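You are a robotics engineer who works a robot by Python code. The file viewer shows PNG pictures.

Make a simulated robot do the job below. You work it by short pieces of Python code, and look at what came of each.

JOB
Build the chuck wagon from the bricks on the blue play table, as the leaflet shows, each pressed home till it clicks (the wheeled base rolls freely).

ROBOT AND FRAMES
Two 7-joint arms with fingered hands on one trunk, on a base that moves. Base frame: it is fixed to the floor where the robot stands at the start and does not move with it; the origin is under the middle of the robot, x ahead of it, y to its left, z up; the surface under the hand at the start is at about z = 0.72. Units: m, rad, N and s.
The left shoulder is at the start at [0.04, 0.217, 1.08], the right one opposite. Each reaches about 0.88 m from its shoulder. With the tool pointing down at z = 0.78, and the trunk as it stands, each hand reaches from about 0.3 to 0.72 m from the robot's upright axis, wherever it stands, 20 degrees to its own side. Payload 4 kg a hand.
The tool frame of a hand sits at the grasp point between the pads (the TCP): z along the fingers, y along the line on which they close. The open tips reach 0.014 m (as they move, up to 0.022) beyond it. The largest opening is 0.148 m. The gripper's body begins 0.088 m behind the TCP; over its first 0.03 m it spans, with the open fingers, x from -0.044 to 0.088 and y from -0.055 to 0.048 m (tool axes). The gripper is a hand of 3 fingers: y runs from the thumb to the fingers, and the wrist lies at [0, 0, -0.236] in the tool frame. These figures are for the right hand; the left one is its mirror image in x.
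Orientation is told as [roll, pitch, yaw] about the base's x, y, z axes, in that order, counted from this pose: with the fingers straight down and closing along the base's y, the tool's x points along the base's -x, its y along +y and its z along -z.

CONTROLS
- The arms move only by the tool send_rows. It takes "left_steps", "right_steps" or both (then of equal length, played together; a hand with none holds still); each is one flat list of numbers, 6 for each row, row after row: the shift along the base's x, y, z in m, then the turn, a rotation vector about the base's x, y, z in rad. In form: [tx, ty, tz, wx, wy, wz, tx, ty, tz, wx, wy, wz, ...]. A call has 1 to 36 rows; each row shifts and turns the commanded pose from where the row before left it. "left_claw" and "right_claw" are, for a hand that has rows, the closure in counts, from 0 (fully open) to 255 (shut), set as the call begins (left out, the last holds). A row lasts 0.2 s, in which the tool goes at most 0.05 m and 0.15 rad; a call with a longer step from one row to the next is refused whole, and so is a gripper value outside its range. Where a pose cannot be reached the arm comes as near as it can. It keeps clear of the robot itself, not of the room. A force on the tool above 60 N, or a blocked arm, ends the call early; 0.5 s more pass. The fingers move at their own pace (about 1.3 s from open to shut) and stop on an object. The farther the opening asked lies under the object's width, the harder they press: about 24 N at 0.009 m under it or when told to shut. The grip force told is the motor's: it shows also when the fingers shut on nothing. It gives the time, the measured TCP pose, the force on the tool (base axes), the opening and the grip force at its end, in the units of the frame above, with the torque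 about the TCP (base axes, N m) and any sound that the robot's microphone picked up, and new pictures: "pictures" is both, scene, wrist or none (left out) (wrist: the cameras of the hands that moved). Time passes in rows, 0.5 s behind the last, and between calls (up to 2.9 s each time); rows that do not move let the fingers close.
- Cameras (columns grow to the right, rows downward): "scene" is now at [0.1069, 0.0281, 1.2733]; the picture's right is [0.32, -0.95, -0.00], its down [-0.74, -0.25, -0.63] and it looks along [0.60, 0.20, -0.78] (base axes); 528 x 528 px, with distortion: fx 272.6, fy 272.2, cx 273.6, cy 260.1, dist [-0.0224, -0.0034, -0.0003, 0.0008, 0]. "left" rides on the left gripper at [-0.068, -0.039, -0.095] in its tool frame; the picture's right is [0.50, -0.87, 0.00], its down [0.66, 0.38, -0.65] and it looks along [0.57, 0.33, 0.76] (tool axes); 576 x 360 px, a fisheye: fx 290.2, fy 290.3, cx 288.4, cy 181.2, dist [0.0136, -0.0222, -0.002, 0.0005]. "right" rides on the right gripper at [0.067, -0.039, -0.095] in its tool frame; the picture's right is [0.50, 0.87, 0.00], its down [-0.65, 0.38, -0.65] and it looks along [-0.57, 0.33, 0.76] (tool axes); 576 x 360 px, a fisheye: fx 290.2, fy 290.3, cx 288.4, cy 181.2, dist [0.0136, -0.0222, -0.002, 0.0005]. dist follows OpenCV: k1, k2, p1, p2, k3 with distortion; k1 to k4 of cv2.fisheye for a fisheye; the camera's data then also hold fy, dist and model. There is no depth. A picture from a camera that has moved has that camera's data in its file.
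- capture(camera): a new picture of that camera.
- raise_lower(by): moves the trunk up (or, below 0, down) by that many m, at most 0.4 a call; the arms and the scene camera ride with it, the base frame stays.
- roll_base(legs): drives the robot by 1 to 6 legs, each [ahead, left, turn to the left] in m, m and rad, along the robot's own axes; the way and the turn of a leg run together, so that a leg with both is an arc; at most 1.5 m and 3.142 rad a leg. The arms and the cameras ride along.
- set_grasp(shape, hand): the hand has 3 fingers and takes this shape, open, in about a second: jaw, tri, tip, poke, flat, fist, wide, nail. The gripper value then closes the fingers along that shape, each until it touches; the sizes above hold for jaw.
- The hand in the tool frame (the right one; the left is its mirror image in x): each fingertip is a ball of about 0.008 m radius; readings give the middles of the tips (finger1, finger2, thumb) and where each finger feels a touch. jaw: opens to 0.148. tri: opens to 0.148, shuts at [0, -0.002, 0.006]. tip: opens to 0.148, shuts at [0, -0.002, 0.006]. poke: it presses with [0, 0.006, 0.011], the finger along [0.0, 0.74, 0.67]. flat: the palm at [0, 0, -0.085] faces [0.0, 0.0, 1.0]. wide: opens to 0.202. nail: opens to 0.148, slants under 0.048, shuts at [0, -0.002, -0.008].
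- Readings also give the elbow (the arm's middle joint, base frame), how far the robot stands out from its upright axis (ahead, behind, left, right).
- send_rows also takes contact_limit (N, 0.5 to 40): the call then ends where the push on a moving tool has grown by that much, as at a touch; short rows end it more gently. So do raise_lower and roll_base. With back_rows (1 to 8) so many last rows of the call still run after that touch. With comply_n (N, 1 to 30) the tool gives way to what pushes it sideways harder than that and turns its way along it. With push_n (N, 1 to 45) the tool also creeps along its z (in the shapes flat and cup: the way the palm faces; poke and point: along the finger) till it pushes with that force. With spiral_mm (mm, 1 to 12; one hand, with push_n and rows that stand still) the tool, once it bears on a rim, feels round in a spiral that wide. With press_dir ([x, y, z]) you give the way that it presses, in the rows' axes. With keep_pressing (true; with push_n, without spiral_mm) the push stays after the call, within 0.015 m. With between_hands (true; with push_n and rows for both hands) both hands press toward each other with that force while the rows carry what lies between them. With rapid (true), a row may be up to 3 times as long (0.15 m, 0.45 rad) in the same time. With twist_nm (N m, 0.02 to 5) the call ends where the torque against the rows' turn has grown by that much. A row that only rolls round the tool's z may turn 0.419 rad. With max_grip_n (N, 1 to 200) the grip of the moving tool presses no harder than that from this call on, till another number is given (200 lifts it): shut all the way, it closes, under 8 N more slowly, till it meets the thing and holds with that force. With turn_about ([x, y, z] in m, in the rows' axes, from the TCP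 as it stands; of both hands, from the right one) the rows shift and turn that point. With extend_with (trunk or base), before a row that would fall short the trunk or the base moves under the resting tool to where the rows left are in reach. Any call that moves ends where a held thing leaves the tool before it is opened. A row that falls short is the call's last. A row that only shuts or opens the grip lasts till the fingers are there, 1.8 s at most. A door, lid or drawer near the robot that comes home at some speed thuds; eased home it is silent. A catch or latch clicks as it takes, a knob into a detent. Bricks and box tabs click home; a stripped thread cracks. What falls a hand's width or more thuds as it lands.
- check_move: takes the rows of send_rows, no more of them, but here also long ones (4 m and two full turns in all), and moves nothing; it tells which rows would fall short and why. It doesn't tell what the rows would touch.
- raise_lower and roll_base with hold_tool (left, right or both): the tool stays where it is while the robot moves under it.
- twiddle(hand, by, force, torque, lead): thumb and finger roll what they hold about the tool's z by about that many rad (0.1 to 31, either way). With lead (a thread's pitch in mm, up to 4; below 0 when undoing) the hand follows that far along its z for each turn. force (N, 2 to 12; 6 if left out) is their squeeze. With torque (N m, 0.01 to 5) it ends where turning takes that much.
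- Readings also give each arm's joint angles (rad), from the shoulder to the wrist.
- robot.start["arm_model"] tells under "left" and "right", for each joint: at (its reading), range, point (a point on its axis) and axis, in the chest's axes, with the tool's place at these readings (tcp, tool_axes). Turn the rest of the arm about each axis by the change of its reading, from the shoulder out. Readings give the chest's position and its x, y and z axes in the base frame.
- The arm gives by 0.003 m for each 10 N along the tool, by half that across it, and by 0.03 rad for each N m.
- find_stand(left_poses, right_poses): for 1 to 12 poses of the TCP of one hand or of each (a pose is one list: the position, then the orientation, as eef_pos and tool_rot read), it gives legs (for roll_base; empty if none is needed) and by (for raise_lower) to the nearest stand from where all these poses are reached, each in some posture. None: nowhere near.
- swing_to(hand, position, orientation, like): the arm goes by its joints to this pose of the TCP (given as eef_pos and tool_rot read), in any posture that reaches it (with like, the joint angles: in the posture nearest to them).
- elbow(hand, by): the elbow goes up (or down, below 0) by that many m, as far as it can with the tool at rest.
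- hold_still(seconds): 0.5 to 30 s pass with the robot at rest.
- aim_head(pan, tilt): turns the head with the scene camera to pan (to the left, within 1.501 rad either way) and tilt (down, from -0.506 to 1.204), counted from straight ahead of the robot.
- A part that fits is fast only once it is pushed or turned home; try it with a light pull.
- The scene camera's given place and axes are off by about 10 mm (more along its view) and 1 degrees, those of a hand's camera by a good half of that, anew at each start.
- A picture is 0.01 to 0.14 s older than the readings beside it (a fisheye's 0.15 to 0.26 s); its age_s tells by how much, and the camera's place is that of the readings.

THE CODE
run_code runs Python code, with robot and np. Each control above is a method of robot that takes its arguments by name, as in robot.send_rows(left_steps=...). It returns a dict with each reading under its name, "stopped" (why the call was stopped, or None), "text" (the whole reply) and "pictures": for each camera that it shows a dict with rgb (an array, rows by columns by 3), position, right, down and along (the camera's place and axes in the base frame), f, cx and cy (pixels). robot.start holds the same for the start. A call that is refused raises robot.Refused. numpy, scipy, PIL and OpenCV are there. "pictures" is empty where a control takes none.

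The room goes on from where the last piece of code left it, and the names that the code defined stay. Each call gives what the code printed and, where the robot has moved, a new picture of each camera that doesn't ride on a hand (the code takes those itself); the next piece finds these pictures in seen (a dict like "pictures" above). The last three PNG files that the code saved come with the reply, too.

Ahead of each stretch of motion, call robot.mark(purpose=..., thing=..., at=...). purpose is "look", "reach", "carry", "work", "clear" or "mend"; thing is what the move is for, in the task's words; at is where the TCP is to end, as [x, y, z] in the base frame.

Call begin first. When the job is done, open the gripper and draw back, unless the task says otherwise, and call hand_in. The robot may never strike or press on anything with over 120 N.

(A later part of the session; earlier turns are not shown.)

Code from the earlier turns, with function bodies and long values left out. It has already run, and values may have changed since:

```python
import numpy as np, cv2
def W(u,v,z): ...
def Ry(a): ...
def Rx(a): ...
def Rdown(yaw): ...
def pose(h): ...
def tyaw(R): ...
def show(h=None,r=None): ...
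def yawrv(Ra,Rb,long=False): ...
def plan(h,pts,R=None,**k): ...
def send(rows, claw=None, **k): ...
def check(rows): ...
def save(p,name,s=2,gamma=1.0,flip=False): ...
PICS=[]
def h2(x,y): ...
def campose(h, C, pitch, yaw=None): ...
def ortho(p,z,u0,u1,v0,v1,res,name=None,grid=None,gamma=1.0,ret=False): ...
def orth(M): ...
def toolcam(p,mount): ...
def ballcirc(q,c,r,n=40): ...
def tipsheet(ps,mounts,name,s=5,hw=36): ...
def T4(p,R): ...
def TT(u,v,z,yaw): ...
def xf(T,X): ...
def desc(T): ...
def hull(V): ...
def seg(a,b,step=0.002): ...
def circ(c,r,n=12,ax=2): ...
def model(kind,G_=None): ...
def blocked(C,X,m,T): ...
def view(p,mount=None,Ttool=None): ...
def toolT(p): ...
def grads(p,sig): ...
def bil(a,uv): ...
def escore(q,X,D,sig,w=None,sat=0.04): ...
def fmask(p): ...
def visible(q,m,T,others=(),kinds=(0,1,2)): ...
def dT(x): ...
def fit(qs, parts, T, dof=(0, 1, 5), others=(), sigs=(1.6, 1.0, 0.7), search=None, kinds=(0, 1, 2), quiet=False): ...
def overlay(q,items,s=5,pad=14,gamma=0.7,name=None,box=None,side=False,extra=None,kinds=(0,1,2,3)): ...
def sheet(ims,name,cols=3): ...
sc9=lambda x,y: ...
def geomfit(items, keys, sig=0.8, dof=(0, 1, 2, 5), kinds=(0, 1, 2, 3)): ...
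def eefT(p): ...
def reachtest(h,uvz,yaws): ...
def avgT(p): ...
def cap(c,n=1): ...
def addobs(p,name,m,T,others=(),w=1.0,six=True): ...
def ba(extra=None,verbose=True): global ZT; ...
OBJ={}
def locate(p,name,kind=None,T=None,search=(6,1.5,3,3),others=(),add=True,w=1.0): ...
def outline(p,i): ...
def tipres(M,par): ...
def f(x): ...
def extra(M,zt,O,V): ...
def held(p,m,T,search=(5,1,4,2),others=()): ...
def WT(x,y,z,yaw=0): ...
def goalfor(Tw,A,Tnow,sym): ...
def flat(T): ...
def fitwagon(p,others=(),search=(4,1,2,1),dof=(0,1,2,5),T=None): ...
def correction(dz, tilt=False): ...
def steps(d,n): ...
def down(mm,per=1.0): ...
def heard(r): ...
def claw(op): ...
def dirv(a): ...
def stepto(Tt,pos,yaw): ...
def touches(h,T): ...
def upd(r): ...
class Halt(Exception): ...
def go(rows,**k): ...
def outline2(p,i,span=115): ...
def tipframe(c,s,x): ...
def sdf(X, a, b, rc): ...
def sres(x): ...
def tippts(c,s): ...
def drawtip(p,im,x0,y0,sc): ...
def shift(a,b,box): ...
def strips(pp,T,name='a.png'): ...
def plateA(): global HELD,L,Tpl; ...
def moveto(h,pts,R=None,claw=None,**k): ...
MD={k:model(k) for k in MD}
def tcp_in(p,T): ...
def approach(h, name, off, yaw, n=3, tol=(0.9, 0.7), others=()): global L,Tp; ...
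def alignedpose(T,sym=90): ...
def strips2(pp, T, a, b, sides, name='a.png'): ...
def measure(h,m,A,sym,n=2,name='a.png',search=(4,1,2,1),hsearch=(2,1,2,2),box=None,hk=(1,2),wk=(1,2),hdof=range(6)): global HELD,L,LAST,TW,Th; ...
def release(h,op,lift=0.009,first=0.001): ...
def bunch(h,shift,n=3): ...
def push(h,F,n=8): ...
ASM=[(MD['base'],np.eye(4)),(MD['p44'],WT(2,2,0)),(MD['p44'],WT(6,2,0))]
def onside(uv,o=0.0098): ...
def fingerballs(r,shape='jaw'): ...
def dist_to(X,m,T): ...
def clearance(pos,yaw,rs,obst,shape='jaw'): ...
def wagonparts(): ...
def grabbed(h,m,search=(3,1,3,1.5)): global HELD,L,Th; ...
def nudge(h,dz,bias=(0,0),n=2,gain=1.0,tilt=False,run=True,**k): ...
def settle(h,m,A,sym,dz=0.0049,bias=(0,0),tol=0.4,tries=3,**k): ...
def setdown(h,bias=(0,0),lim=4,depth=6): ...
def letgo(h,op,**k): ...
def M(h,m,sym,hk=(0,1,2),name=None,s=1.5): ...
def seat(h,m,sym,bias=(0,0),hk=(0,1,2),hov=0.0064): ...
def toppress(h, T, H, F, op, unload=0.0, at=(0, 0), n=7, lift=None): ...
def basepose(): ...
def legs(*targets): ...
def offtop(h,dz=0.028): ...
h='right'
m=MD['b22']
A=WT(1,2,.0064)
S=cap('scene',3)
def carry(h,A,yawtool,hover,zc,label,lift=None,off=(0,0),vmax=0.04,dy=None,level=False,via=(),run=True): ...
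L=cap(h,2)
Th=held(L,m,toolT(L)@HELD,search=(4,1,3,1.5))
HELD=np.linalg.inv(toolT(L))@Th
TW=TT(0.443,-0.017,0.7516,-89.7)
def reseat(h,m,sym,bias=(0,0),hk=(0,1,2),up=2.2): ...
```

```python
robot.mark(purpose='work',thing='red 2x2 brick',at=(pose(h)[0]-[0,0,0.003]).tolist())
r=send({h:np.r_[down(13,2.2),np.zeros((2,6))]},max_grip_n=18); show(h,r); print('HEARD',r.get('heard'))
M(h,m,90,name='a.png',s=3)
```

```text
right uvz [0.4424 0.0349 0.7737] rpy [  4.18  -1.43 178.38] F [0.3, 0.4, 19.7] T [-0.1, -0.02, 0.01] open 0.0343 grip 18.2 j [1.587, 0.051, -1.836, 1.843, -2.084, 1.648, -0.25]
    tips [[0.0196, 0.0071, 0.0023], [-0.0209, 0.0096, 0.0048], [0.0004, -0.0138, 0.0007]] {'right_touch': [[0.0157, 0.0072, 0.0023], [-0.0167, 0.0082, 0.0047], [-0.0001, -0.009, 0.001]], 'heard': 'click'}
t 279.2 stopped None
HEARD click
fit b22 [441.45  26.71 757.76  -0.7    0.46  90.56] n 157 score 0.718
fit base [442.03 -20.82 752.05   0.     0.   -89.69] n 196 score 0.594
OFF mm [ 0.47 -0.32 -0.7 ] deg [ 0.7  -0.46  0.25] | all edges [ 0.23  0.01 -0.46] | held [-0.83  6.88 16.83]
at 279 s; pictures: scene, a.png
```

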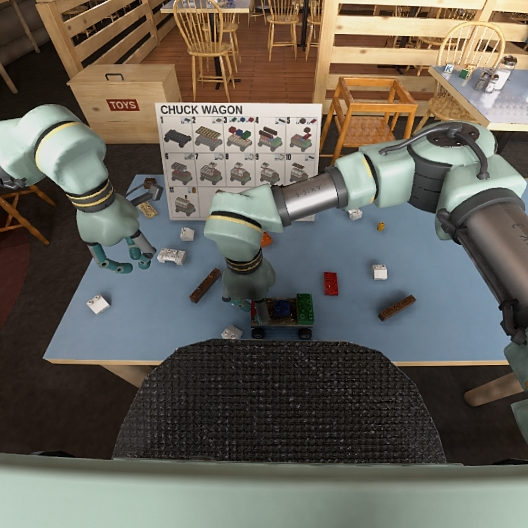

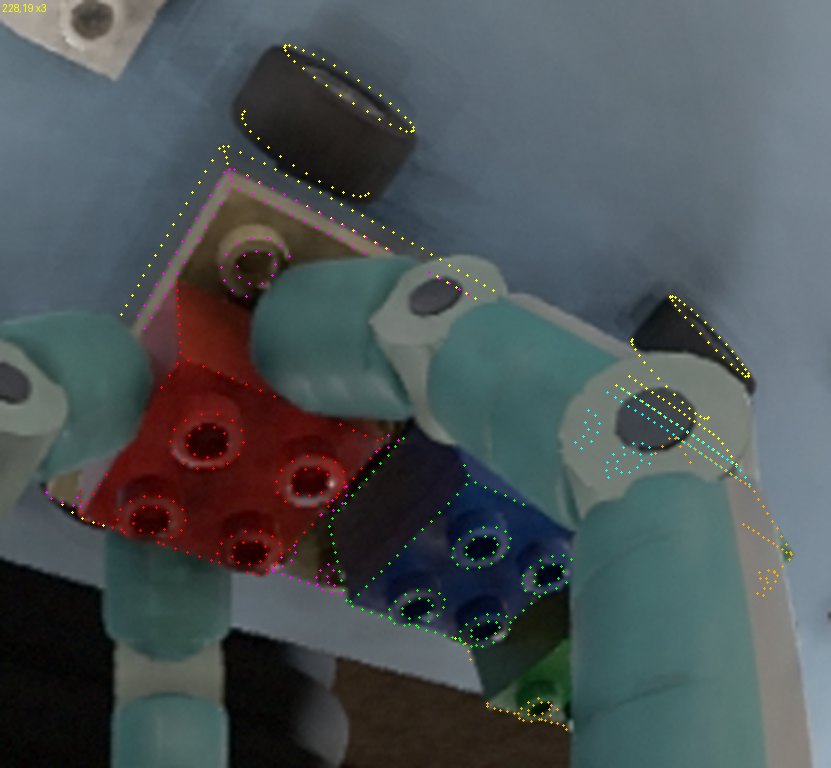

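```python
ASM.append((m,A))
robot.mark(purpose='clear',thing='red 2x2 brick',at=(pose(h)[0]+[0,0,0.04]).tolist())
r=go({h:down(-8.0,4)}); show(h,r)
letgo(h,0.056,max_grip_n=200)
L=cap(h,2); TW=fitwagon(L); t=fit(view(L),m,TW@A,dof=range(6),sigs=(0.9,0.7)); print(desc(TW@A))
overlay(view(L),wagonparts(),s=3,name='a.png')
```

```text
right uvz [0.4416 0.0356 0.7751] rpy [  4.18  -1.55 178.44] F [-0.9, -0.8, 5.3] T [-0.02, -0.01, 0.02] open 0.0341 grip 18.3 j [1.588, 0.051, -1.834, 1.845, -2.079, 1.648, -0.251]
    tips [[0.0196, 0.0071, 0.0023], [-0.0222, 0.0074, 0.0043], [0.0007, -0.0149, 0.0005]] {'right_touch': [[0.0148, 0.0064, 0.0027], [-0.0173, 0.0077, 0.0041], [-0.0006, -0.0086, 0.0024]]}
t 280.1 stopped None
right uvz [0.4415 0.0354 0.7752] rpy [  4.3   -1.43 178.38] F [-0.7, 0.5, 0.1] T [0.01, 0.0, 0.0] open 0.0554 grip 0.2 j [1.588, 0.052, -1.834, 1.85, -2.082, 1.648, -0.246]
    tips [[0.0311, 0.0183, 0.0062], [-0.0309, 0.0179, 0.0057], [0.0, -0.0342, 0.0069]] {}
t 282.6 stopped None
fit base [441.62 -21.27 752.44   0.     0.   -89.36] n 829 score 0.282
fit b22 [441.5   27.52 759.49   0.13   1.22 -89.16] n 193 score 0.301
[441.08  26.73 758.84   0.     0.   -89.36]
at 283 s; pictures: scene, a.png
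```

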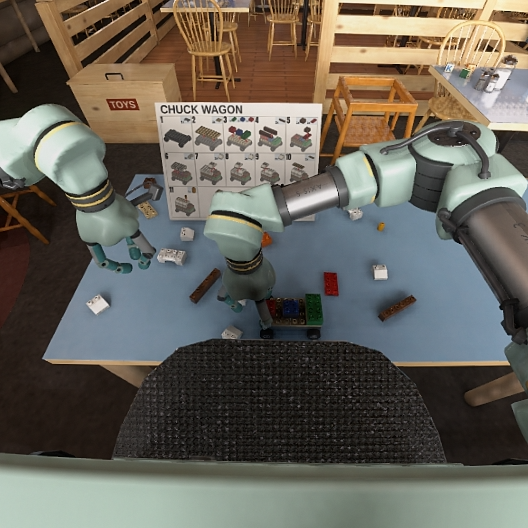

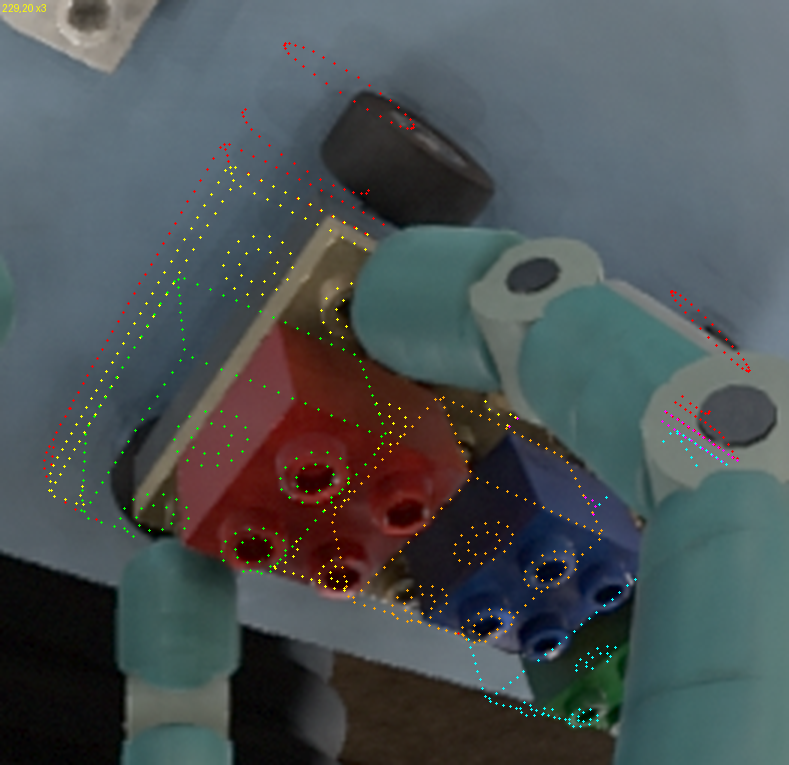

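```python
def findwagon(p,rng=28,others=(),dy=(-2,0,2),T=None):
    q=view(p); T=TW if T is None else T; best=None
    for x in np.arange(-rng,rng+.1,4):
        t0=T@dT([x,0,0,0,0,0]); Xs=[];Ds=[]
        for i,(mm,B) in enumerate(ASM):
            ok=visible(q,mm,t0@B,list(others)+[(m2,t0@B2) for j,(m2,B2) in enumerate(ASM) if j!=i],(0,1,2,3)); Xs.append(xf(B,mm['X'][ok])); Ds.append(mm['D'][ok]@B[:3,:3].T)
        X=np.vstack(Xs); D=np.vstack(Ds)
        if len(X)<30: continue
        for dx in (-1.33,0,1.33):
            for y in dy:
                t=t0@dT([dx,y,0,0,0,0]); s=escore(q,xf(t,X),D@t[:3,:3].T,1.4)/len(X)
                if best is None or s>best[0]: best=(s,t)
    return fitwagon(p,others=others,search=(1,1,1,1),T=best[1])
TW=findwagon(L); t=fit(view(L),m,TW@A,dof=range(6),sigs=(0.9,0.7)); print(desc(TW@A))
overlay(view(L),wagonparts(),s=3,name='a.png')
mb=MD['b16']; Tb=OBJ['brownR'][1]; tgt=xf(Tb,[-0.008,-0.0042,0.022]); p0,_=pose(h)
rows={h:plan(h,[p0+[0,0,0.045],tgt+[0,0,0.07],tgt+[0,0,0.04]],Rdown(119),vmax=0.04,rspan=(0.1,0.95))}
if check(rows):
    robot.mark(purpose='reach',thing='brown 1x6 brick',at=tgt.tolist())
    r=go(rows); show(h,r); L=cap(h,2); Tp=locate(L,'brownR',search=(6,1.5,3,1.5),add=False)
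    overlay(view(L),[(mb,Tp)],s=None,name='b.png',side=True)
```

```text
fit base [441.35 -37.77 752.16   0.     0.   -89.63] n 668 score 0.679
fit b22 [440.91  10.09 758.25   0.39  -0.13 -89.36] n 188 score 0.712
[441.04  10.23 758.56   0.     0.   -89.63]
{'right': 'every row is in reach'}
right uvz [ 0.4632 -0.2789  0.7809] rpy [ -0.06   0.   119.36] F [-1.2, -0.8, -0.3] T [0.0, 0.0, 0.01] open 0.0555 grip 0.0 j [1.58, 1.0, -1.829, 2.178, -2.203, 1.627, 0.194]
    tips [[0.0311, 0.0183, 0.0062], [-0.0309, 0.0179, 0.0057], [-0.0003, -0.0361, 0.0057]] {}
t 286.2 stopped None
120 brownR [ 467.88 -282.7   719.01    0.      0.    -60.95]
at 286 s; pictures: scene, a.png, b.png
```

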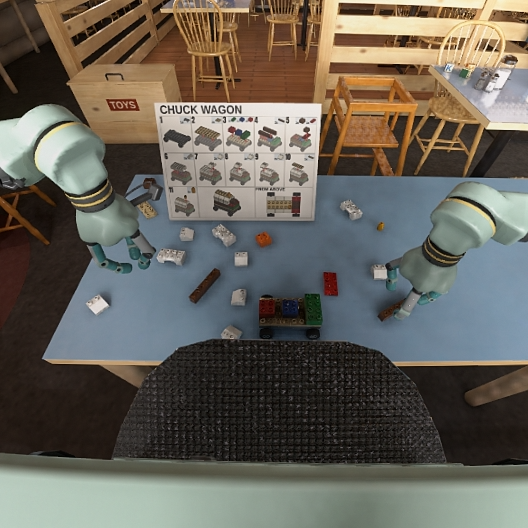

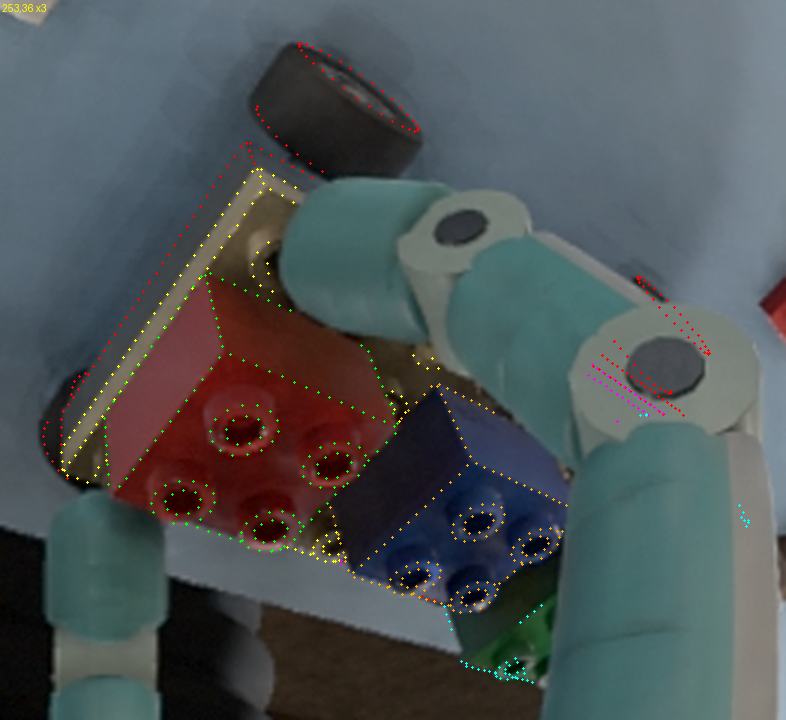

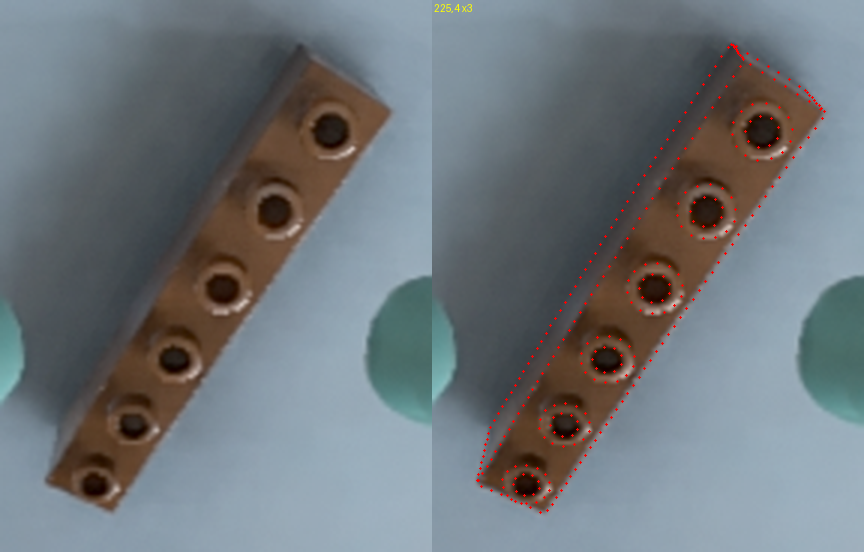

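```python
m=mb
approach(h,'brownR',(-8,-4.2,22.6),119.05,n=4,tol=(1.0,1.0))
r=go({h:np.zeros((1,6))},claw={h:claw(0.010)},max_grip_n=5); show(h,r)
grabbed(h,m); overlay(view(L),[(m,Th)],s=None,name='a.png',side=True,pad=30)
```

```text
fit b16 [ 467.95 -283.57  718.26    0.      0.    -60.99] n 325 score 0.761
  err [-1.38 -0.03 -0.06]
fit b16 [ 468.47 -284.15  719.7     0.      0.    -60.94] n 325 score 0.749
  err [-1.41 -0.05 -1.3 ]
right uvz [ 0.4593 -0.2772  0.742 ] rpy [  0.     0.06 118.78] F [0.1, 0.3, 0.0] T [0.0, 0.0, 0.01] open 0.0555 grip 0.0 j [1.484, 0.984, -1.847, 2.155, -2.271, 1.559, 0.246]
    tips [[0.0311, 0.0183, 0.0062], [-0.0309, 0.0179, 0.0057], [-0.0003, -0.0361, 0.0057]] {}
t 288.0 stopped None
right uvz [ 0.4596 -0.2775  0.7422] rpy [  0.     0.06 118.78] F [0.0, -0.3, -0.2] T [-0.01, -0.01, 0.0] open 0.017 grip 4.3 j [1.484, 0.984, -1.847, 2.154, -2.271, 1.559, 0.244]
    tips [[0.0116, 0.0088, 0.005], [-0.0116, 0.0094, 0.0038], [0.0, -0.0178, 0.0056]] {'right_touch': [[0.012, 0.0048, 0.0058], [-0.0115, 0.0043, 0.0061], [-0.0003, -0.0119, 0.0058]]}
t 289.4 stopped None
fit b16 [ 466.99 -284.02  719.86   -1.82   -0.14  -61.51] n 275 score 0.807
held [ 8.22   -3.0186 21.3375]
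   tip [  3.5 -12.3  15.9] touch [ 3.9 -8.3 15.3]
   tip [-19.7 -13.1  17.2] touch [-19.6  -7.9  15. ]
   tip [-8.3 14.2 16.2] touch [-8.5  8.3 15.8]
at 289 s; pictures: scene, a.png
```

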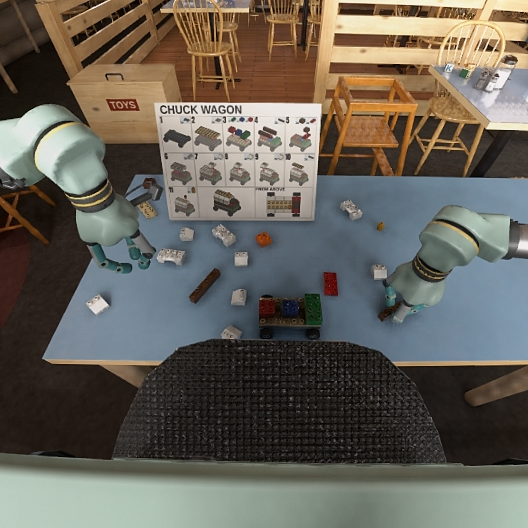

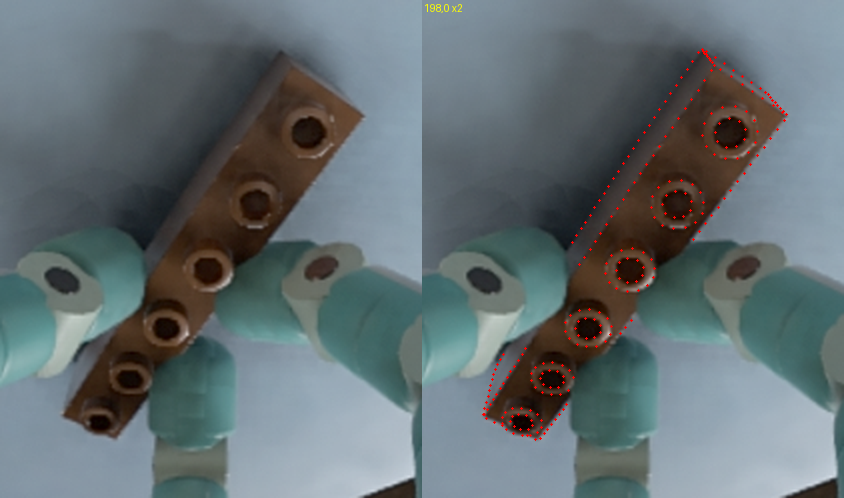

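```python
A=WT(3,0.5,.0064); SYM=180
carry(h,A,90,0.016,0.80,'brown 1x6 brick',off=(-2,-2.5))
measure(h,m,A,180,search=(4,1,1,1),hsearch=(2,1,2,1),hk=(0,1,2)); touches(h,HELD)
```

```text
tool yaw 118.8277188298228 -> 90.70944780312988 11 rows; tilt [-0.  0. -0.]
{'right': 'every row is in reach'}
right uvz [ 0.4108 -0.0117  0.7941] rpy [-0.06  0.06 91.05] F [0.3, 0.6, -0.3] T [0.02, 0.0, -0.05] open 0.0178 grip 5.1 j [1.45, 0.237, -1.642, 2.133, -2.33, 1.881, 1.281]
    tips [[0.0122, 0.0077, 0.0052], [-0.0119, 0.0084, 0.005], [0.0, -0.0178, 0.0056]] {'right_touch': [[0.0121, 0.0026, 0.0067], [-0.0125, 0.0031, 0.0054], [0.0003, -0.0137, 0.0058]]}
t 293.0 stopped None
fit b16 [416.09 -19.9  772.1   -1.39  -0.62 -89.32] n 277 score 0.711
fit base [441.4  -38.7  751.19   0.     0.   -89.59] n 311 score 0.534
OFF mm [-2.98 -1.18 14.52] deg [-1.39 -0.62  0.26] | all edges [-3.03 -1.08 14.57] | held [ 8.23 -4.12 21.63]
   tip [  4.2 -12.2  16.1] touch [ 4.  -7.1 14.7]
   tip [-19.9 -13.1  16.5] touch [-20.5  -7.8  16.2]
   tip [-8.2 13.2 16.4] touch [-7.8  9.1 16.1]
at 293 s; pictures: scene, a.png
```

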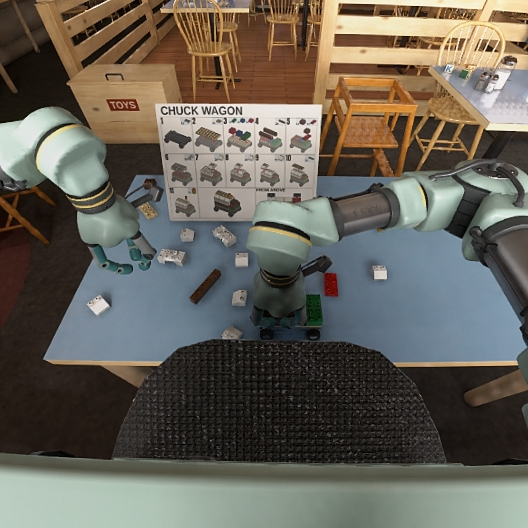

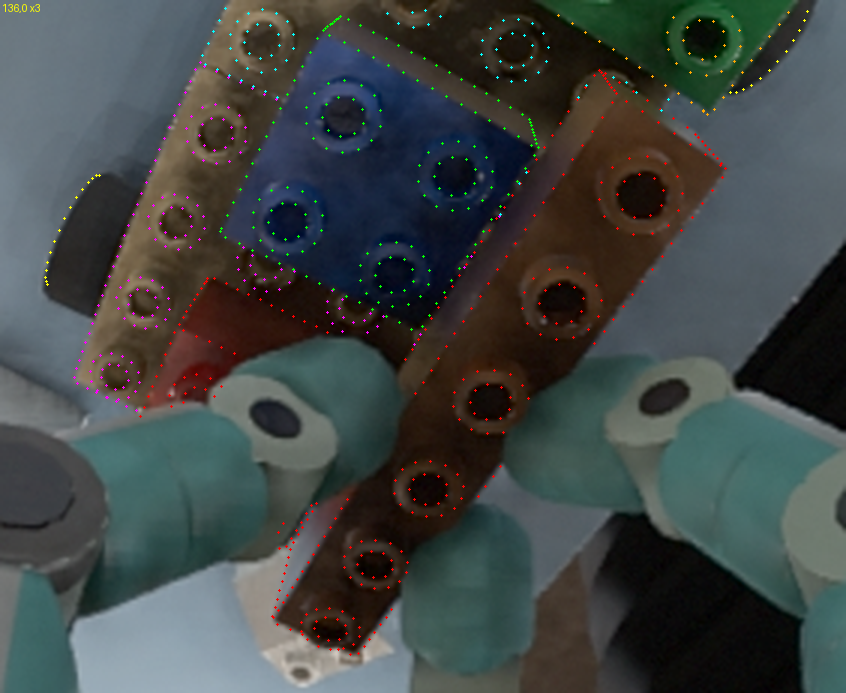

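```python
nudge(h,0.0105,bias=(-0.2,-0.15),tilt=True); M(h,m,180); show(h)
```

```text
fit b16 [417.17 -23.21 769.77  -0.06  -0.03 -89.7 ] n 283 score 0.706
fit base [441.89 -38.82 750.89   0.     0.   -89.51] n 299 score 0.598
OFF mm [ 0.17 -0.58 12.48] deg [-0.06 -0.03 -0.19] | all edges [ 0.13 -0.6  12.42] | held [ 8.22 -4.14 21.63]
right uvz [ 0.4122 -0.0156  0.7917] rpy [-1.43 -0.46 90.65] F [0.1, 0.0, -0.2] T [-0.02, -0.04, 0.04] open 0.0178 grip 5.0 j [1.445, 0.248, -1.651, 2.159, -2.36, 1.878, 1.307]
    tips [[0.0122, 0.0077, 0.0052], [-0.0119, 0.0084, 0.005], [0.0, -0.0178, 0.0056]] {}
t 293.8 stopped None
at 294 s; pictures: scene
```

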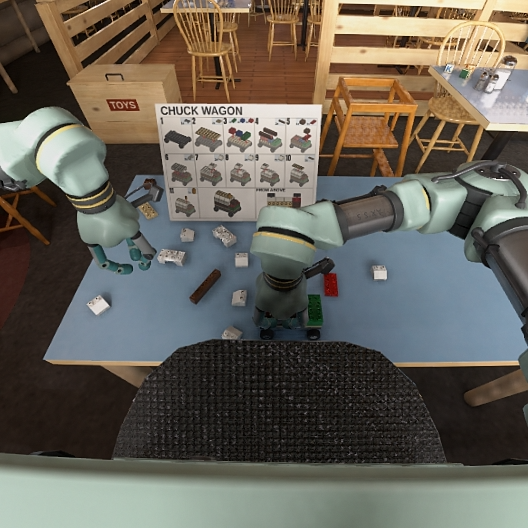

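```python
setdown(h,bias=(0.1,0.15),lim=3.5,depth=11.5); M(h,m,180,name='a.png'); touches(h,TW)
```

```text
STOPPED stopped in row 17 (right hand): the force on the tool changed by as much as was asked; the commanded pose now lies on the row's line, as far along as the tool got
right uvz [ 0.4117 -0.0155  0.7834] rpy [-1.43 -0.46 90.65] F [0.4, -0.2, 1.8] T [-0.03, 0.0, -0.02] open 0.018 grip 4.8 j [1.429, 0.248, -1.667, 2.152, -2.379, 1.866, 1.309]
    tips [[0.0122, 0.0077, 0.0052], [-0.0119, 0.0084, 0.005], [0.0, -0.0178, 0.0056]] {'right_touch': [[0.0115, 0.0029, 0.0058], [-0.0117, 0.003, 0.0057], [0.0004, -0.013, 0.0059]]}
t 297.9 stopped stopped in row 17 (right hand): the force on the tool changed by as much as was asked; the commanded pose now lies on the row's line, as far along as the tool got
fit b16 [417.49 -23.43 762.11  -0.08  -0.23 -89.48] n 279 score 0.662
fit base [441.59 -39.31 752.55   0.     0.   -89.48] n 304 score 0.636
OFF mm [-0.1   0.04  3.16] deg [-0.08 -0.23  0.01] | all edges [-0.08  0.01  3.17] | held [ 8.25 -4.13 21.13]
   tip [ -47.5 -427.4 -747.3] touch [ -43.1 -429.4 -746.7]
   tip [ -54.5 -450.5 -747.5] touch [ -49.2 -451.7 -746.8]
   tip [ -26.1 -445.9 -746.9] touch [ -30.6 -444.2 -746.6]
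at 298 s; pictures: scene, a.png
```

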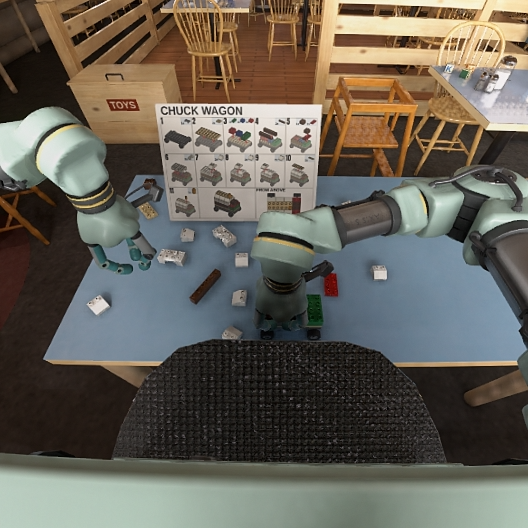

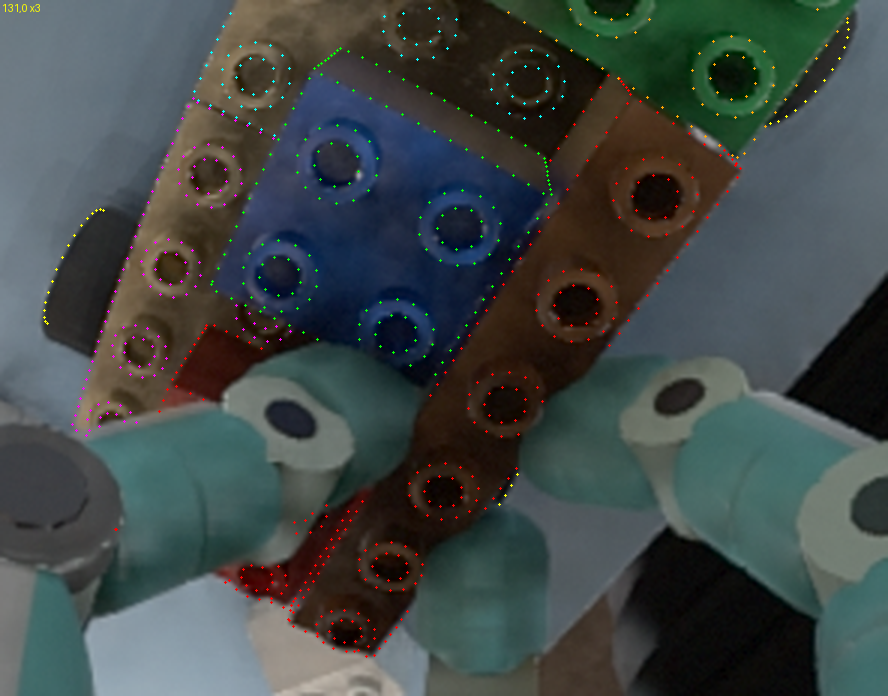

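```python
def gpress(h,label,mm=14,grip=18,per=2.2,z=2):
    robot.mark(purpose='work',thing=label,at=(pose(h)[0]-[0,0,0.003]).tolist())
    r=send({h:np.r_[down(mm,per),np.zeros((z,6))]},max_grip_n=grip); show(h,r); print('HEARD',r.get('heard')); return r
r=gpress(h,'brown 1x6 brick'); M(h,m,180,name='a.png',s=3)
```

```text
right uvz [ 0.4148 -0.0141  0.7763] rpy [-1.78 -0.63 90.65] F [0.5, -0.8, 19.4] T [0.06, -0.21, -0.02] open 0.0178 grip 18.1 j [1.419, 0.248, -1.679, 2.145, -2.4, 1.854, 1.311]
    tips [[0.0066, 0.0086, 0.0031], [-0.0067, 0.0097, 0.0027], [-0.0001, -0.0162, 0.0055]] {'right_touch': [[0.0042, 0.0064, 0.0047], [-0.0035, 0.0057, 0.0039], [0.0005, -0.0115, 0.0062]], 'heard': 'click'}
t 299.8 stopped None
HEARD click
fit b16 [419.59 -22.33 757.4    0.57   0.28 -89.61] n 282 score 0.663
fit base [443.65 -38.54 751.78   0.     0.   -89.57] n 311 score 0.629
OFF mm [-0.39  0.06 -0.78] deg [ 0.57  0.28 -0.04] | all edges [-0.35  0.13 -0.69] | held [ 8.04 -3.89 18.75]
at 300 s; pictures: scene, a.png
```

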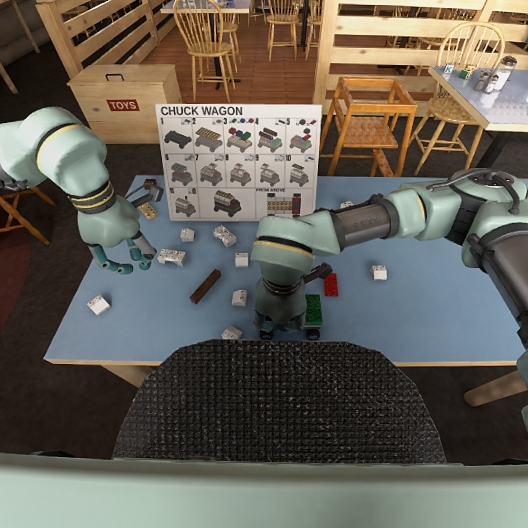

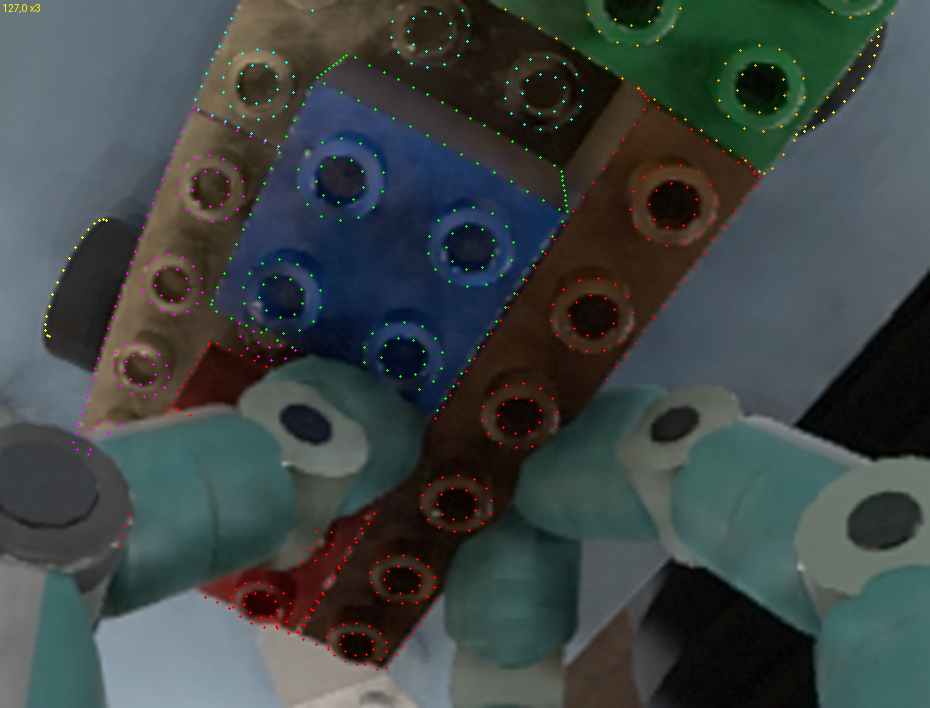

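```python
ASM.append((m,A))
robot.mark(purpose='clear',thing='brown 1x6 brick',at=(pose(h)[0]+[0,0,0.04]).tolist())
r=go({h:down(-9.5,5)},max_grip_n=6); show(h,r)
try: letgo(h,0.038)
except Halt as e: print(e)
L=cap(h,2); TW=findwagon(L,rng=8); overlay(view(L),wagonparts(),s=3,name='a.png'); touches(h,np.linalg.inv(toolT(L))@TW)
```

```text
right uvz [ 0.4129 -0.0158  0.7781] rpy [-1.49 -0.4  90.6 ] F [0.4, 0.9, -0.8] T [0.05, -0.09, 0.0] open 0.0162 grip 6.8 j [1.422, 0.25, -1.676, 2.15, -2.389, 1.861, 1.311]
    tips [[0.0067, 0.0097, 0.0041], [-0.0069, 0.0102, 0.0038], [0.0005, -0.017, 0.0057]] {'right_touch': [[0.0063, 0.0051, 0.0033], [-0.006, 0.0051, 0.004], [-0.0003, -0.0122, 0.0062]]}
t 300.9 stopped None
right uvz [ 0.4127 -0.0157  0.7782] rpy [-1.38 -0.4  90.6 ] F [0.4, 0.0, 0.8] T [0.01, 0.02, -0.02] open 0.0366 grip 0.0 j [1.422, 0.25, -1.674, 2.149, -2.386, 1.861, 1.309]
    tips [[0.0224, 0.0135, 0.0065], [-0.0225, 0.0136, 0.0049], [-0.0007, -0.0266, 0.0059]] {}
t 302.1 stopped None
fit base [440.92 -39.86 751.57   0.     0.   -88.96] n 776 score 0.660
at 302 s; pictures: scene, a.png
```

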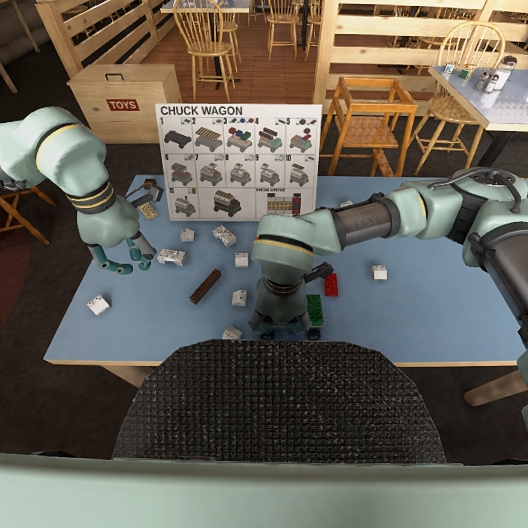

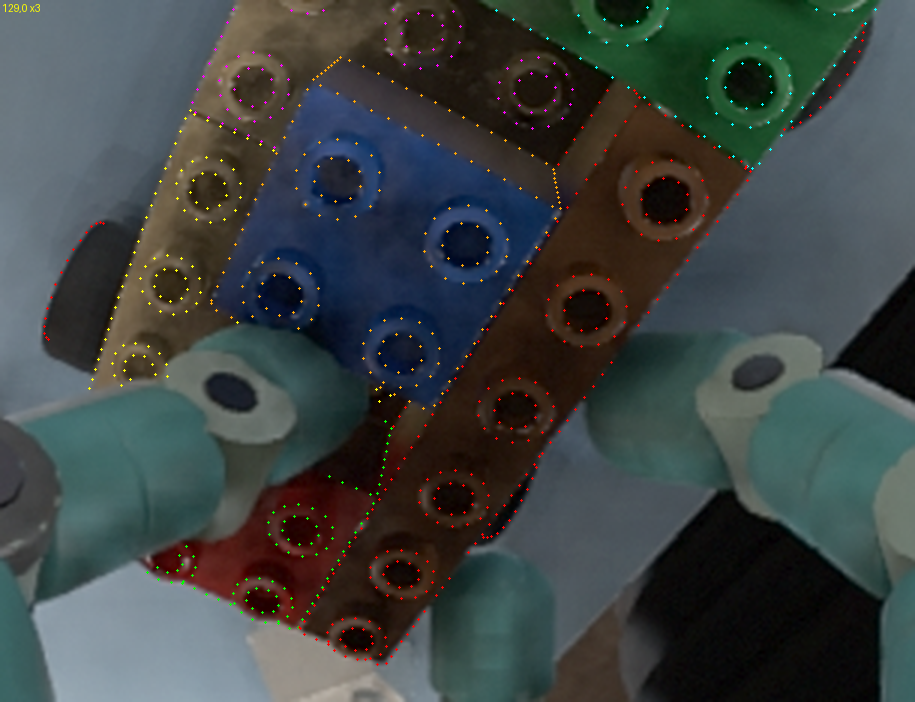

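```python
seen_=set()
for p in PICS:
    st=p.get('st',{})
    for hh in ('left','right'):
        tt=st.get(hh+'_touch')
        if not tt or (st['t'],hh) in seen_: continue
        seen_.add((st['t'],hh)); o=[]
        for t,c in zip(tt,st[hh+'_fingertips']):
            if t is None: o.append('      --      '); continue
            c=np.array(c)*1e3; t=np.array(t)*1e3; e=c[:2]/np.linalg.norm(c[:2]); d=t-c
            o.append('r%.0f z%.1f(%+.1f %+.1f %+.1f)'%(np.linalg.norm(c[:2]),c[2],d[:2]@e,d[0]*-e[1]+d[1]*e[0],d[2]))
        print(p['id'],st['t'],hh[0],st[hh+'_gripper_force'],' | '.join(o))
```

```text
11 16.0 r 10.1 r38 z5.6(-4.3 +2.0 +0.6) | r47 z6.2(-5.0 -1.4 -0.4) | r40 z5.2(-7.1 +0.2 -0.3)
15 19.2 r 10.7 r38 z6.0(-6.1 +2.5 +0.6) | r47 z6.2(-4.4 -1.8 +0.4) | r40 z5.2(-6.2 -0.4 +0.6)
16 21.9 r 0.1 r54 z5.2(-21.4 +3.1 +0.7) | r55 z5.9(-11.2 -1.7 -0.2) | r55 z6.2(-21.0 +0.1 -1.3)
17 25.0 r 0.0 r54 z5.2(-21.4 +3.1 +0.7) | r55 z5.3(-10.8 -2.8 +0.4) | r53 z5.2(-19.8 +0.1 -0.3)
20 27.9 r 0.0 r54 z5.2(-21.4 +3.1 +0.7) | r55 z5.3(-10.8 -2.8 +0.4) | r53 z5.2(-19.8 +0.1 -0.3)
21 29.9 l 0.1       --       | r56 z6.0(+2.7 +0.7 +9.3) |       --      
21 29.9 r 0.1 r54 z5.2(-21.4 +3.1 +0.7) | r55 z5.3(-10.8 -2.8 +0.4) | r53 z5.2(-19.8 +0.1 -0.3)
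22 31.6 l 5.2 r45 z6.0(-4.9 +2.3 +2.8) | r39 z5.2(-6.9 +1.2 +3.2) | r43 z6.3(-4.7 -3.0 +3.8)
22 31.6 r 0.2 r54 z5.2(-21.4 +3.1 +0.7) | r55 z5.3(-10.8 -2.8 +0.4) | r53 z5.2(-19.8 +0.1 -0.3)
23 32.9 l 0.2 r29 z5.6(+10.7 +3.9 +3.2) | r27 z5.9(+5.6 +0.9 +2.5) | r29 z5.5(+9.4 -3.2 +4.6)
23 32.9 r 0.0 r54 z5.2(-21.4 +3.1 +0.7) | r55 z5.3(-10.8 -2.8 +0.4) | r53 z5.2(-19.8 +0.1 -0.3)
25 36.9 l 0.2 r56 z5.5(-16.1 +3.0 +3.3) | r58 z5.6(-25.6 +0.3 +2.8) | r57 z6.0(-18.6 -3.1 +4.1)
25 36.9 r 0.1 r54 z5.2(-21.4 +3.1 +0.7) | r55 z5.3(-10.8 -2.8 +0.4) | r53 z5.2(-19.8 +0.1 -0.3)
26 44.0 l 5.3 r1 z2.7(-4.4 +1.9 +5.1) | r37 z5.6(-5.0 -1.7 +3.8) | r50 z5.4(-5.7 +2.8 +4.0)
26 44.0 r 0.1 r54 z5.2(-21.4 +3.1 +0.7) | r55 z5.3(-10.8 -2.8 +0.4) | r53 z5.2(-19.8 +0.1 -0.3)
27 45.4 l 5.3 r6 z2.8(+1.4 +1.7 +9.5) | r27 z4.3(-5.2 -0.6 +6.5) | r42 z6.6(-2.0 -0.3 +4.2)
27 45.4 r 0.0 r54 z5.2(-21.4 +3.1 +0.7) | r55 z5.3(-10.8 -2.8 +0.4) | r53 z5.2(-19.8 +0.1 -0.3)
29 47.9 l 4.7       --       | r23 z5.0(-3.0 -2.1 +6.4) | r41 z5.6(-0.2 -0.4 +6.4)
29 47.9 r 0.0 r54 z5.2(-21.4 +3.1 +0.7) | r55 z5.3(-10.8 -2.8 +0.4) | r53 z5.2(-19.8 +0.1 -0.3)
30 51.0 l 4.8       --       | r21 z4.2(-0.9 -0.4 +7.7) | r36 z4.4(+1.2 -2.5 +7.2)
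30 51.0 r 0.0 r54 z5.2(-21.4 +3.1 +0.7) | r55 z5.3(-10.8 -2.8 +0.4) | r53 z5.2(-19.8 +0.1 -0.3)
31 55.1 l 0.0       --       | r55 z5.8(-34.3 +0.4 +6.1) | r55 z5.7(-17.4 -2.0 +5.9)
31 55.1 r 0.1 r54 z5.2(-21.4 +3.1 +0.7) | r55 z5.3(-10.8 -2.8 +0.4) | r53 z5.2(-19.8 +0.1 -0.3)
32 59.3 l 3.7       --       | r43 z6.1(-3.9 -2.2 +4.1) | r41 z6.3(-3.3 +2.0 +4.0)
32 59.3 r 0.1 r54 z5.2(-21.4 +3.1 +0.7) | r55 z5.3(-10.8 -2.8 +0.4) | r53 z5.2(-19.8 +0.1 -0.3)
33 60.6 l 1.0       --       | r39 z6.1(-0.2 -3.7 +8.6) | r37 z6.3(+1.2 +3.2 +6.4)
33 60.6 r 0.2 r54 z5.2(-21.4 +3.1 +0.7) | r55 z5.3(-10.8 -2.8 +0.4) | r53 z5.2(-19.8 +0.1 -0.3)
34 62.5 l 1.1       --       | r33 z4.7(-3.6 +0.5 +6.8) | r34 z6.4(-2.5 +0.9 +4.5)
34 62.5 r 0.1 r54 z5.2(-21.4 +3.1 +0.7) | r55 z5.3(-10.8 -2.8 +0.4) | r53 z5.2(-19.8 +0.1 -0.3)
35 63.7 l 0.1       --       | r35 z6.0(-6.2 +0.4 +5.5) | r35 z5.4(-3.7 +0.8 +5.5)
35 63.7 r 0.1 r54 z5.2(-21.4 +3.1 +0.7) | r55 z5.3(-10.8 -2.8 +0.4) | r53 z5.2(-19.8 +0.1 -0.3)
38 74.0 l 0.1 r26 z-7.9(-3.9 +0.5 +8.4) | r27 z-8.0(-5.2 -1.9 +8.2) |       --      
40 81.0 l 4.2 r34 z5.8(-0.7 +2.7 +9.3) | r34 z5.8(-1.3 -0.2 +7.9) | r29 z6.1(+2.9 -3.7 +7.9)
42 83.2 l 4.2 r33 z5.9(-1.0 +5.3 +7.5) | r32 z5.3(-0.6 +1.2 +8.1) | r33 z5.1(-1.9 -1.3 +7.1)
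43 85.0 l 3.8 r33 z5.9(-0.8 +3.8 +8.9) | r33 z6.2(-1.5 -0.5 +7.9) | r34 z5.8(+0.4 -4.0 +8.3)
45 87.6 l 4.1 r33 z5.9(-0.4 +4.0 +9.4) | r33 z6.2(-1.5 -1.7 +8.3) | r34 z5.8(+1.5 -3.4 +8.3)
46 89.5 l 4.3 r33 z5.9(-1.0 +3.7 +9.4) | r33 z6.2(-0.9 -0.8 +8.1) | r34 z5.8(+0.4 -3.6 +8.1)
49 90.5 l 3.8 r33 z6.3(-0.6 +3.8 +8.7) | r33 z6.2(-1.2 -2.1 +7.6) | r34 z5.8(+1.2 -2.8 +7.8)
50 92.9 l 3.9 r32 z6.2(-1.1 +1.8 +7.8) | r32 z5.9(-1.1 -3.2 +8.6) | r31 z4.2(+2.0 -2.3 +9.7)
52 96.7 l 3.7 r32 z5.2(-1.9 +0.4 +9.2) | r31 z4.4(-0.4 -2.5 +10.0) | r31 z4.2(+1.8 -3.5 +10.3)
53 104.2 l 3.9 r26 z4.8(-1.1 +2.1 +8.8) | r27 z4.7(-1.7 +3.1 +9.2) | r28 z4.5(+1.0 +0.8 +9.7)
54 105.0 l 4.1 r26 z4.8(-0.8 +2.6 +9.4) | r27 z4.7(-2.1 +3.0 +9.2) |       --      
57 119.4 l 0.0 r10 z6.9(+0.1 -2.6 +9.4) | r9 z7.7(-0.7 -2.0 +8.2) | r11 z7.4(+2.7 +3.6 +8.7)
60 122.8 l 4.5 r10 z3.7(-3.8 +0.7 +7.0) | r6 z4.2(-2.5 +0.3 +4.2) | r9 z4.4(-1.6 +0.9 +7.0)
63 131.0 l 0.0       --       | r40 z5.9(-1.5 +1.1 +8.3) |       --      
64 134.3 l 3.5 r33 z5.8(-1.0 +3.2 +8.1) | r33 z5.9(-1.5 +1.4 +9.2) | r31 z6.2(+2.2 -4.0 +7.7)
67 138.5 l 3.6 r33 z5.8(+0.3 +4.3 +9.1) | r33 z5.9(-0.1 +0.7 +9.6) | r31 z5.6(+2.8 -2.5 +8.3)
68 139.6 l 3.9 r33 z5.8(-0.1 +3.1 +9.3) | r33 z5.9(-0.9 +1.0 +9.4) | r31 z5.6(+2.4 -2.5 +8.5)
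69 141.8 l 3.8 r31 z5.3(-0.0 +3.0 +8.6) |       --       | r30 z5.1(+2.1 -3.7 +8.8)
71 147.3 l 13.2       --       |       --       | r5 z2.6(-0.3 +1.9 +4.6)
76 158.0 r 0.1 r43 z6.7(-4.0 +3.5 +1.0) | r44 z6.7(-5.3 -3.0 -0.1) |       --      
77 162.3 r 0.0 r40 z5.4(-3.2 +2.2 +0.1) | r41 z6.3(-4.6 -1.7 -0.6) |       --      
78 163.4 r 0.0 r40 z5.9(-3.0 +2.4 -0.1) | r41 z5.9(-3.2 -1.6 +0.9) |       --      
79 166.7 r 0.1 r42 z4.7(-3.6 +2.4 +0.4) | r41 z4.6(-4.2 -1.4 +0.2) |       --      
80 168.0 r 0.0 r43 z5.6(-4.2 +1.3 -0.1) | r43 z5.8(-3.4 -3.0 +0.4) |       --      
81 168.9 r 0.1 r43 z6.0(-4.9 +2.9 +0.3) | r43 z5.8(-5.1 -2.7 +1.3) |       --      
82 170.1 r 0.0 r43 z6.3(-4.3 +2.6 -0.6) | r42 z6.1(-3.1 -2.4 -0.2) |       --      
83 171.0 r 0.0 r43 z6.4(-5.6 +1.9 -0.1) | r42 z6.1(-3.5 -3.3 -0.3) |       --      
84 171.8 r 0.0 r42 z5.8(-4.4 +2.4 -0.1) | r42 z6.1(-3.4 -2.2 +0.0) |       --      
85 174.2 r 0.2 r41 z6.2(-2.9 +1.8 -0.1) | r42 z6.1(-4.4 -1.7 +0.2) |       --      
86 176.2 r 0.0 r42 z5.2(-4.0 +2.9 -0.7) | r41 z5.1(-3.8 -2.6 +0.1) |       --      
87 184.5 r 20.5 r38 z4.0(-4.9 +1.4 +0.0) | r37 z4.2(-4.0 -2.0 +0.1) |       --      
91 199.1 r 20.8 r38 z4.0(-4.5 +1.0 +0.0) | r37 z4.2(-3.8 -2.5 -0.2) |       --      
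92 205.2 r 20.0 r38 z4.0(-5.0 +1.3 +0.6) | r37 z3.9(-4.9 -2.0 +0.2) |       --      
97 214.9 r 11.0 r24 z4.5(-3.9 -1.3 +0.2) | r12 z0.3(-6.4 +0.3 +1.3) | r20 z5.7(-3.9 +2.8 -0.9)
98 215.9 r 4.2 r27 z5.6(-5.4 -3.2 +0.0) |       --       | r23 z6.2(-5.7 +3.9 -0.1)
99 218.4 r 4.5 r27 z5.6(-5.2 -2.3 +0.5) |       --       | r23 z6.2(-4.6 +3.6 +0.2)
100 219.3 r 4.9 r27 z5.6(-4.9 -2.7 +0.4) |       --       | r23 z6.2(-5.2 +3.5 -0.4)
101 221.7 r 5.2 r27 z5.0(-5.4 -2.5 +1.4) |       --       | r22 z5.4(-4.9 +4.1 +0.6)
102 223.6 r 10.1 r27 z4.9(-3.6 -0.2 +3.8) | r12 z1.0(-7.1 -1.0 +0.6) | r20 z4.5(-3.3 +2.8 +0.4)
103 231.0 r 0.1 r10 z4.6(-2.6 +1.4 +8.1) |       --       | r10 z3.8(+1.7 -1.3 +10.1)
109 252.3 r 23.9 r20 z4.6(-4.3 +2.1 -0.6) | r23 z4.4(-4.6 -0.9 -0.9) | r15 z1.6(-5.2 -0.7 +0.0)
110 255.4 r 10.2 r22 z3.8(-5.5 +2.4 -0.6) | r24 z3.5(-6.6 -2.8 -0.1) | r17 z2.3(-6.7 -0.5 +0.7)
111 266.0 r 9.9 r22 z4.0(-5.1 +1.8 +0.3) | r24 z5.0(-4.9 -1.4 -0.2) | r16 z1.6(-6.7 +0.0 +0.7)
113 270.0 r 10.3 r22 z4.0(-5.5 +1.6 +0.4) | r24 z5.0(-5.5 -1.9 +0.0) | r17 z1.8(-8.0 -0.3 +1.4)
114 271.1 r 9.7 r22 z4.0(-4.7 +1.5 +0.9) | r24 z5.0(-5.8 -2.2 +1.0) | r17 z1.8(-6.9 +0.4 +0.6)
115 274.4 r 9.8 r22 z4.0(-5.1 +1.4 -0.7) | r24 z5.0(-5.6 -1.4 -0.9) | r16 z2.4(-6.2 -0.5 -0.1)
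116 275.4 r 9.8 r22 z4.0(-4.6 +1.8 +0.3) | r24 z5.0(-6.3 -2.5 -0.9) | r16 z2.8(-5.3 +0.4 +0.0)
117 277.6 r 10.1 r22 z4.0(-5.0 +1.8 +0.9) | r24 z4.8(-5.8 -3.5 +0.2) | r16 z1.8(-6.7 +0.1 +1.7)
118 279.2 r 18.2 r21 z2.3(-3.6 +1.4 +0.0) | r23 z4.8(-4.4 -0.5 -0.1) | r14 z0.7(-4.8 -0.4 +0.3)
123 289.4 r 4.3 r15 z5.0(-2.1 -3.4 +0.8) | r15 z3.8(-3.3 +3.9 +2.3) | r18 z5.6(-5.9 -0.3 +0.2)
124 293.0 r 5.1 r14 z5.2(-2.8 -4.3 +1.5) | r15 z5.0(-2.6 +4.7 +0.4) | r18 z5.6(-4.1 +0.3 +0.2)
125 293.8 r 5.0 r14 z5.2(-2.8 -3.5 +2.4) | r15 z5.0(-3.1 +4.4 +1.6) | r18 z5.6(-4.8 +0.4 -0.1)
126 297.9 r 4.8 r14 z5.2(-3.2 -3.7 +0.6) | r15 z5.0(-3.3 +4.3 +0.7) | r18 z5.6(-4.8 +0.4 +0.3)
127 299.8 r 18.1 r11 z3.1(-3.2 +0.6 +1.6) | r12 z2.7(-5.1 -0.4 +1.2) | r16 z5.5(-4.7 +0.6 +0.7)
at 302 s; pictures: none, as the robot has not moved
```

```python
t=fit(S,mb,TT(0.535,0.145,ZT,-32),search=(12,2,4,2),sigs=(1.2,0.8)); d=desc(t)
Tb=TT(d[0]*1e-3-0.009,d[1]*1e-3+0.007,ZT,d[5]+1.0); print(desc(Tb))
# left yaw = brick yaw: thumb on the part's -y side; after turning to -90 the part's +x is the wagon's front
tgt=xf(Tb,[-0.008,0.0038,0.0226]); pr,_=pose('right'); pl,_=pose('left')
rows={'right':plan('right',[pr+[0,0,0.045],W(0.548,-0.20,0.815)],Rdown(87),vmax=0.03,rspan=(0.2,1)),
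      'left':plan('left',[tgt+[0,0,0.08],tgt+[0,0,0.04]],Rdown(desc(Tb)[5]),vmax=0.025)}
print({k:len(v) for k,v in rows.items()})
if check(rows):
    robot.mark(purpose='reach',thing='brown 1x6 brick',at=tgt.tolist())
    r=go(rows,claw={'left':claw(0.054)}); show(None,r); h='left'
    L=cap(h,2); Tp=locate(L,'brownL','b16',Tb,search=(9,1.5,4,2),add=False)
    overlay(view(L),[(mb,Tp)],s=None,name='b.png',side=True); save(L,'a.png',2,flip=True)
```

```text
fit b16 [536.37 151.72 719.7    0.     0.   -30.86] n 327 score 0.781
[527.37 158.72 719.7    0.     0.   -29.86]
{'right': 11, 'left': 8}
{'right': 'every row is in reach', 'left': 'every row is in reach'}
left uvz [0.5212 0.1648 0.7825] rpy [  0.11   0.11 -30.07] F [-0.3, 0.0, -0.2] T [-0.01, -0.04, -0.03] open 0.0538 grip 0.0 j [1.534, 0.698, -1.752, 1.96, -2.185, 1.67, -1.323]
    tips [[-0.0295, 0.018, 0.0059], [0.0303, 0.0178, 0.0064], [0.0, -0.0349, 0.006]] {}
right uvz [ 0.5465 -0.1996  0.815 ] rpy [ 0.   -0.17 87.27] F [0.4, 0.4, -0.6] T [-0.03, 0.01, -0.01] open 0.0366 grip 0.0 j [1.559, 0.707, -1.672, 1.88, -2.162, 1.763, 0.681]
    tips [[0.0234, 0.0136, 0.0062], [-0.0235, 0.0129, 0.006], [-0.0007, -0.0266, 0.0059]] {}
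t 305.7 stopped None
129 brownL [519.44 158.5  718.83   0.     0.   -29.78]
at 306 s; pictures: scene, b.png, a.png
```

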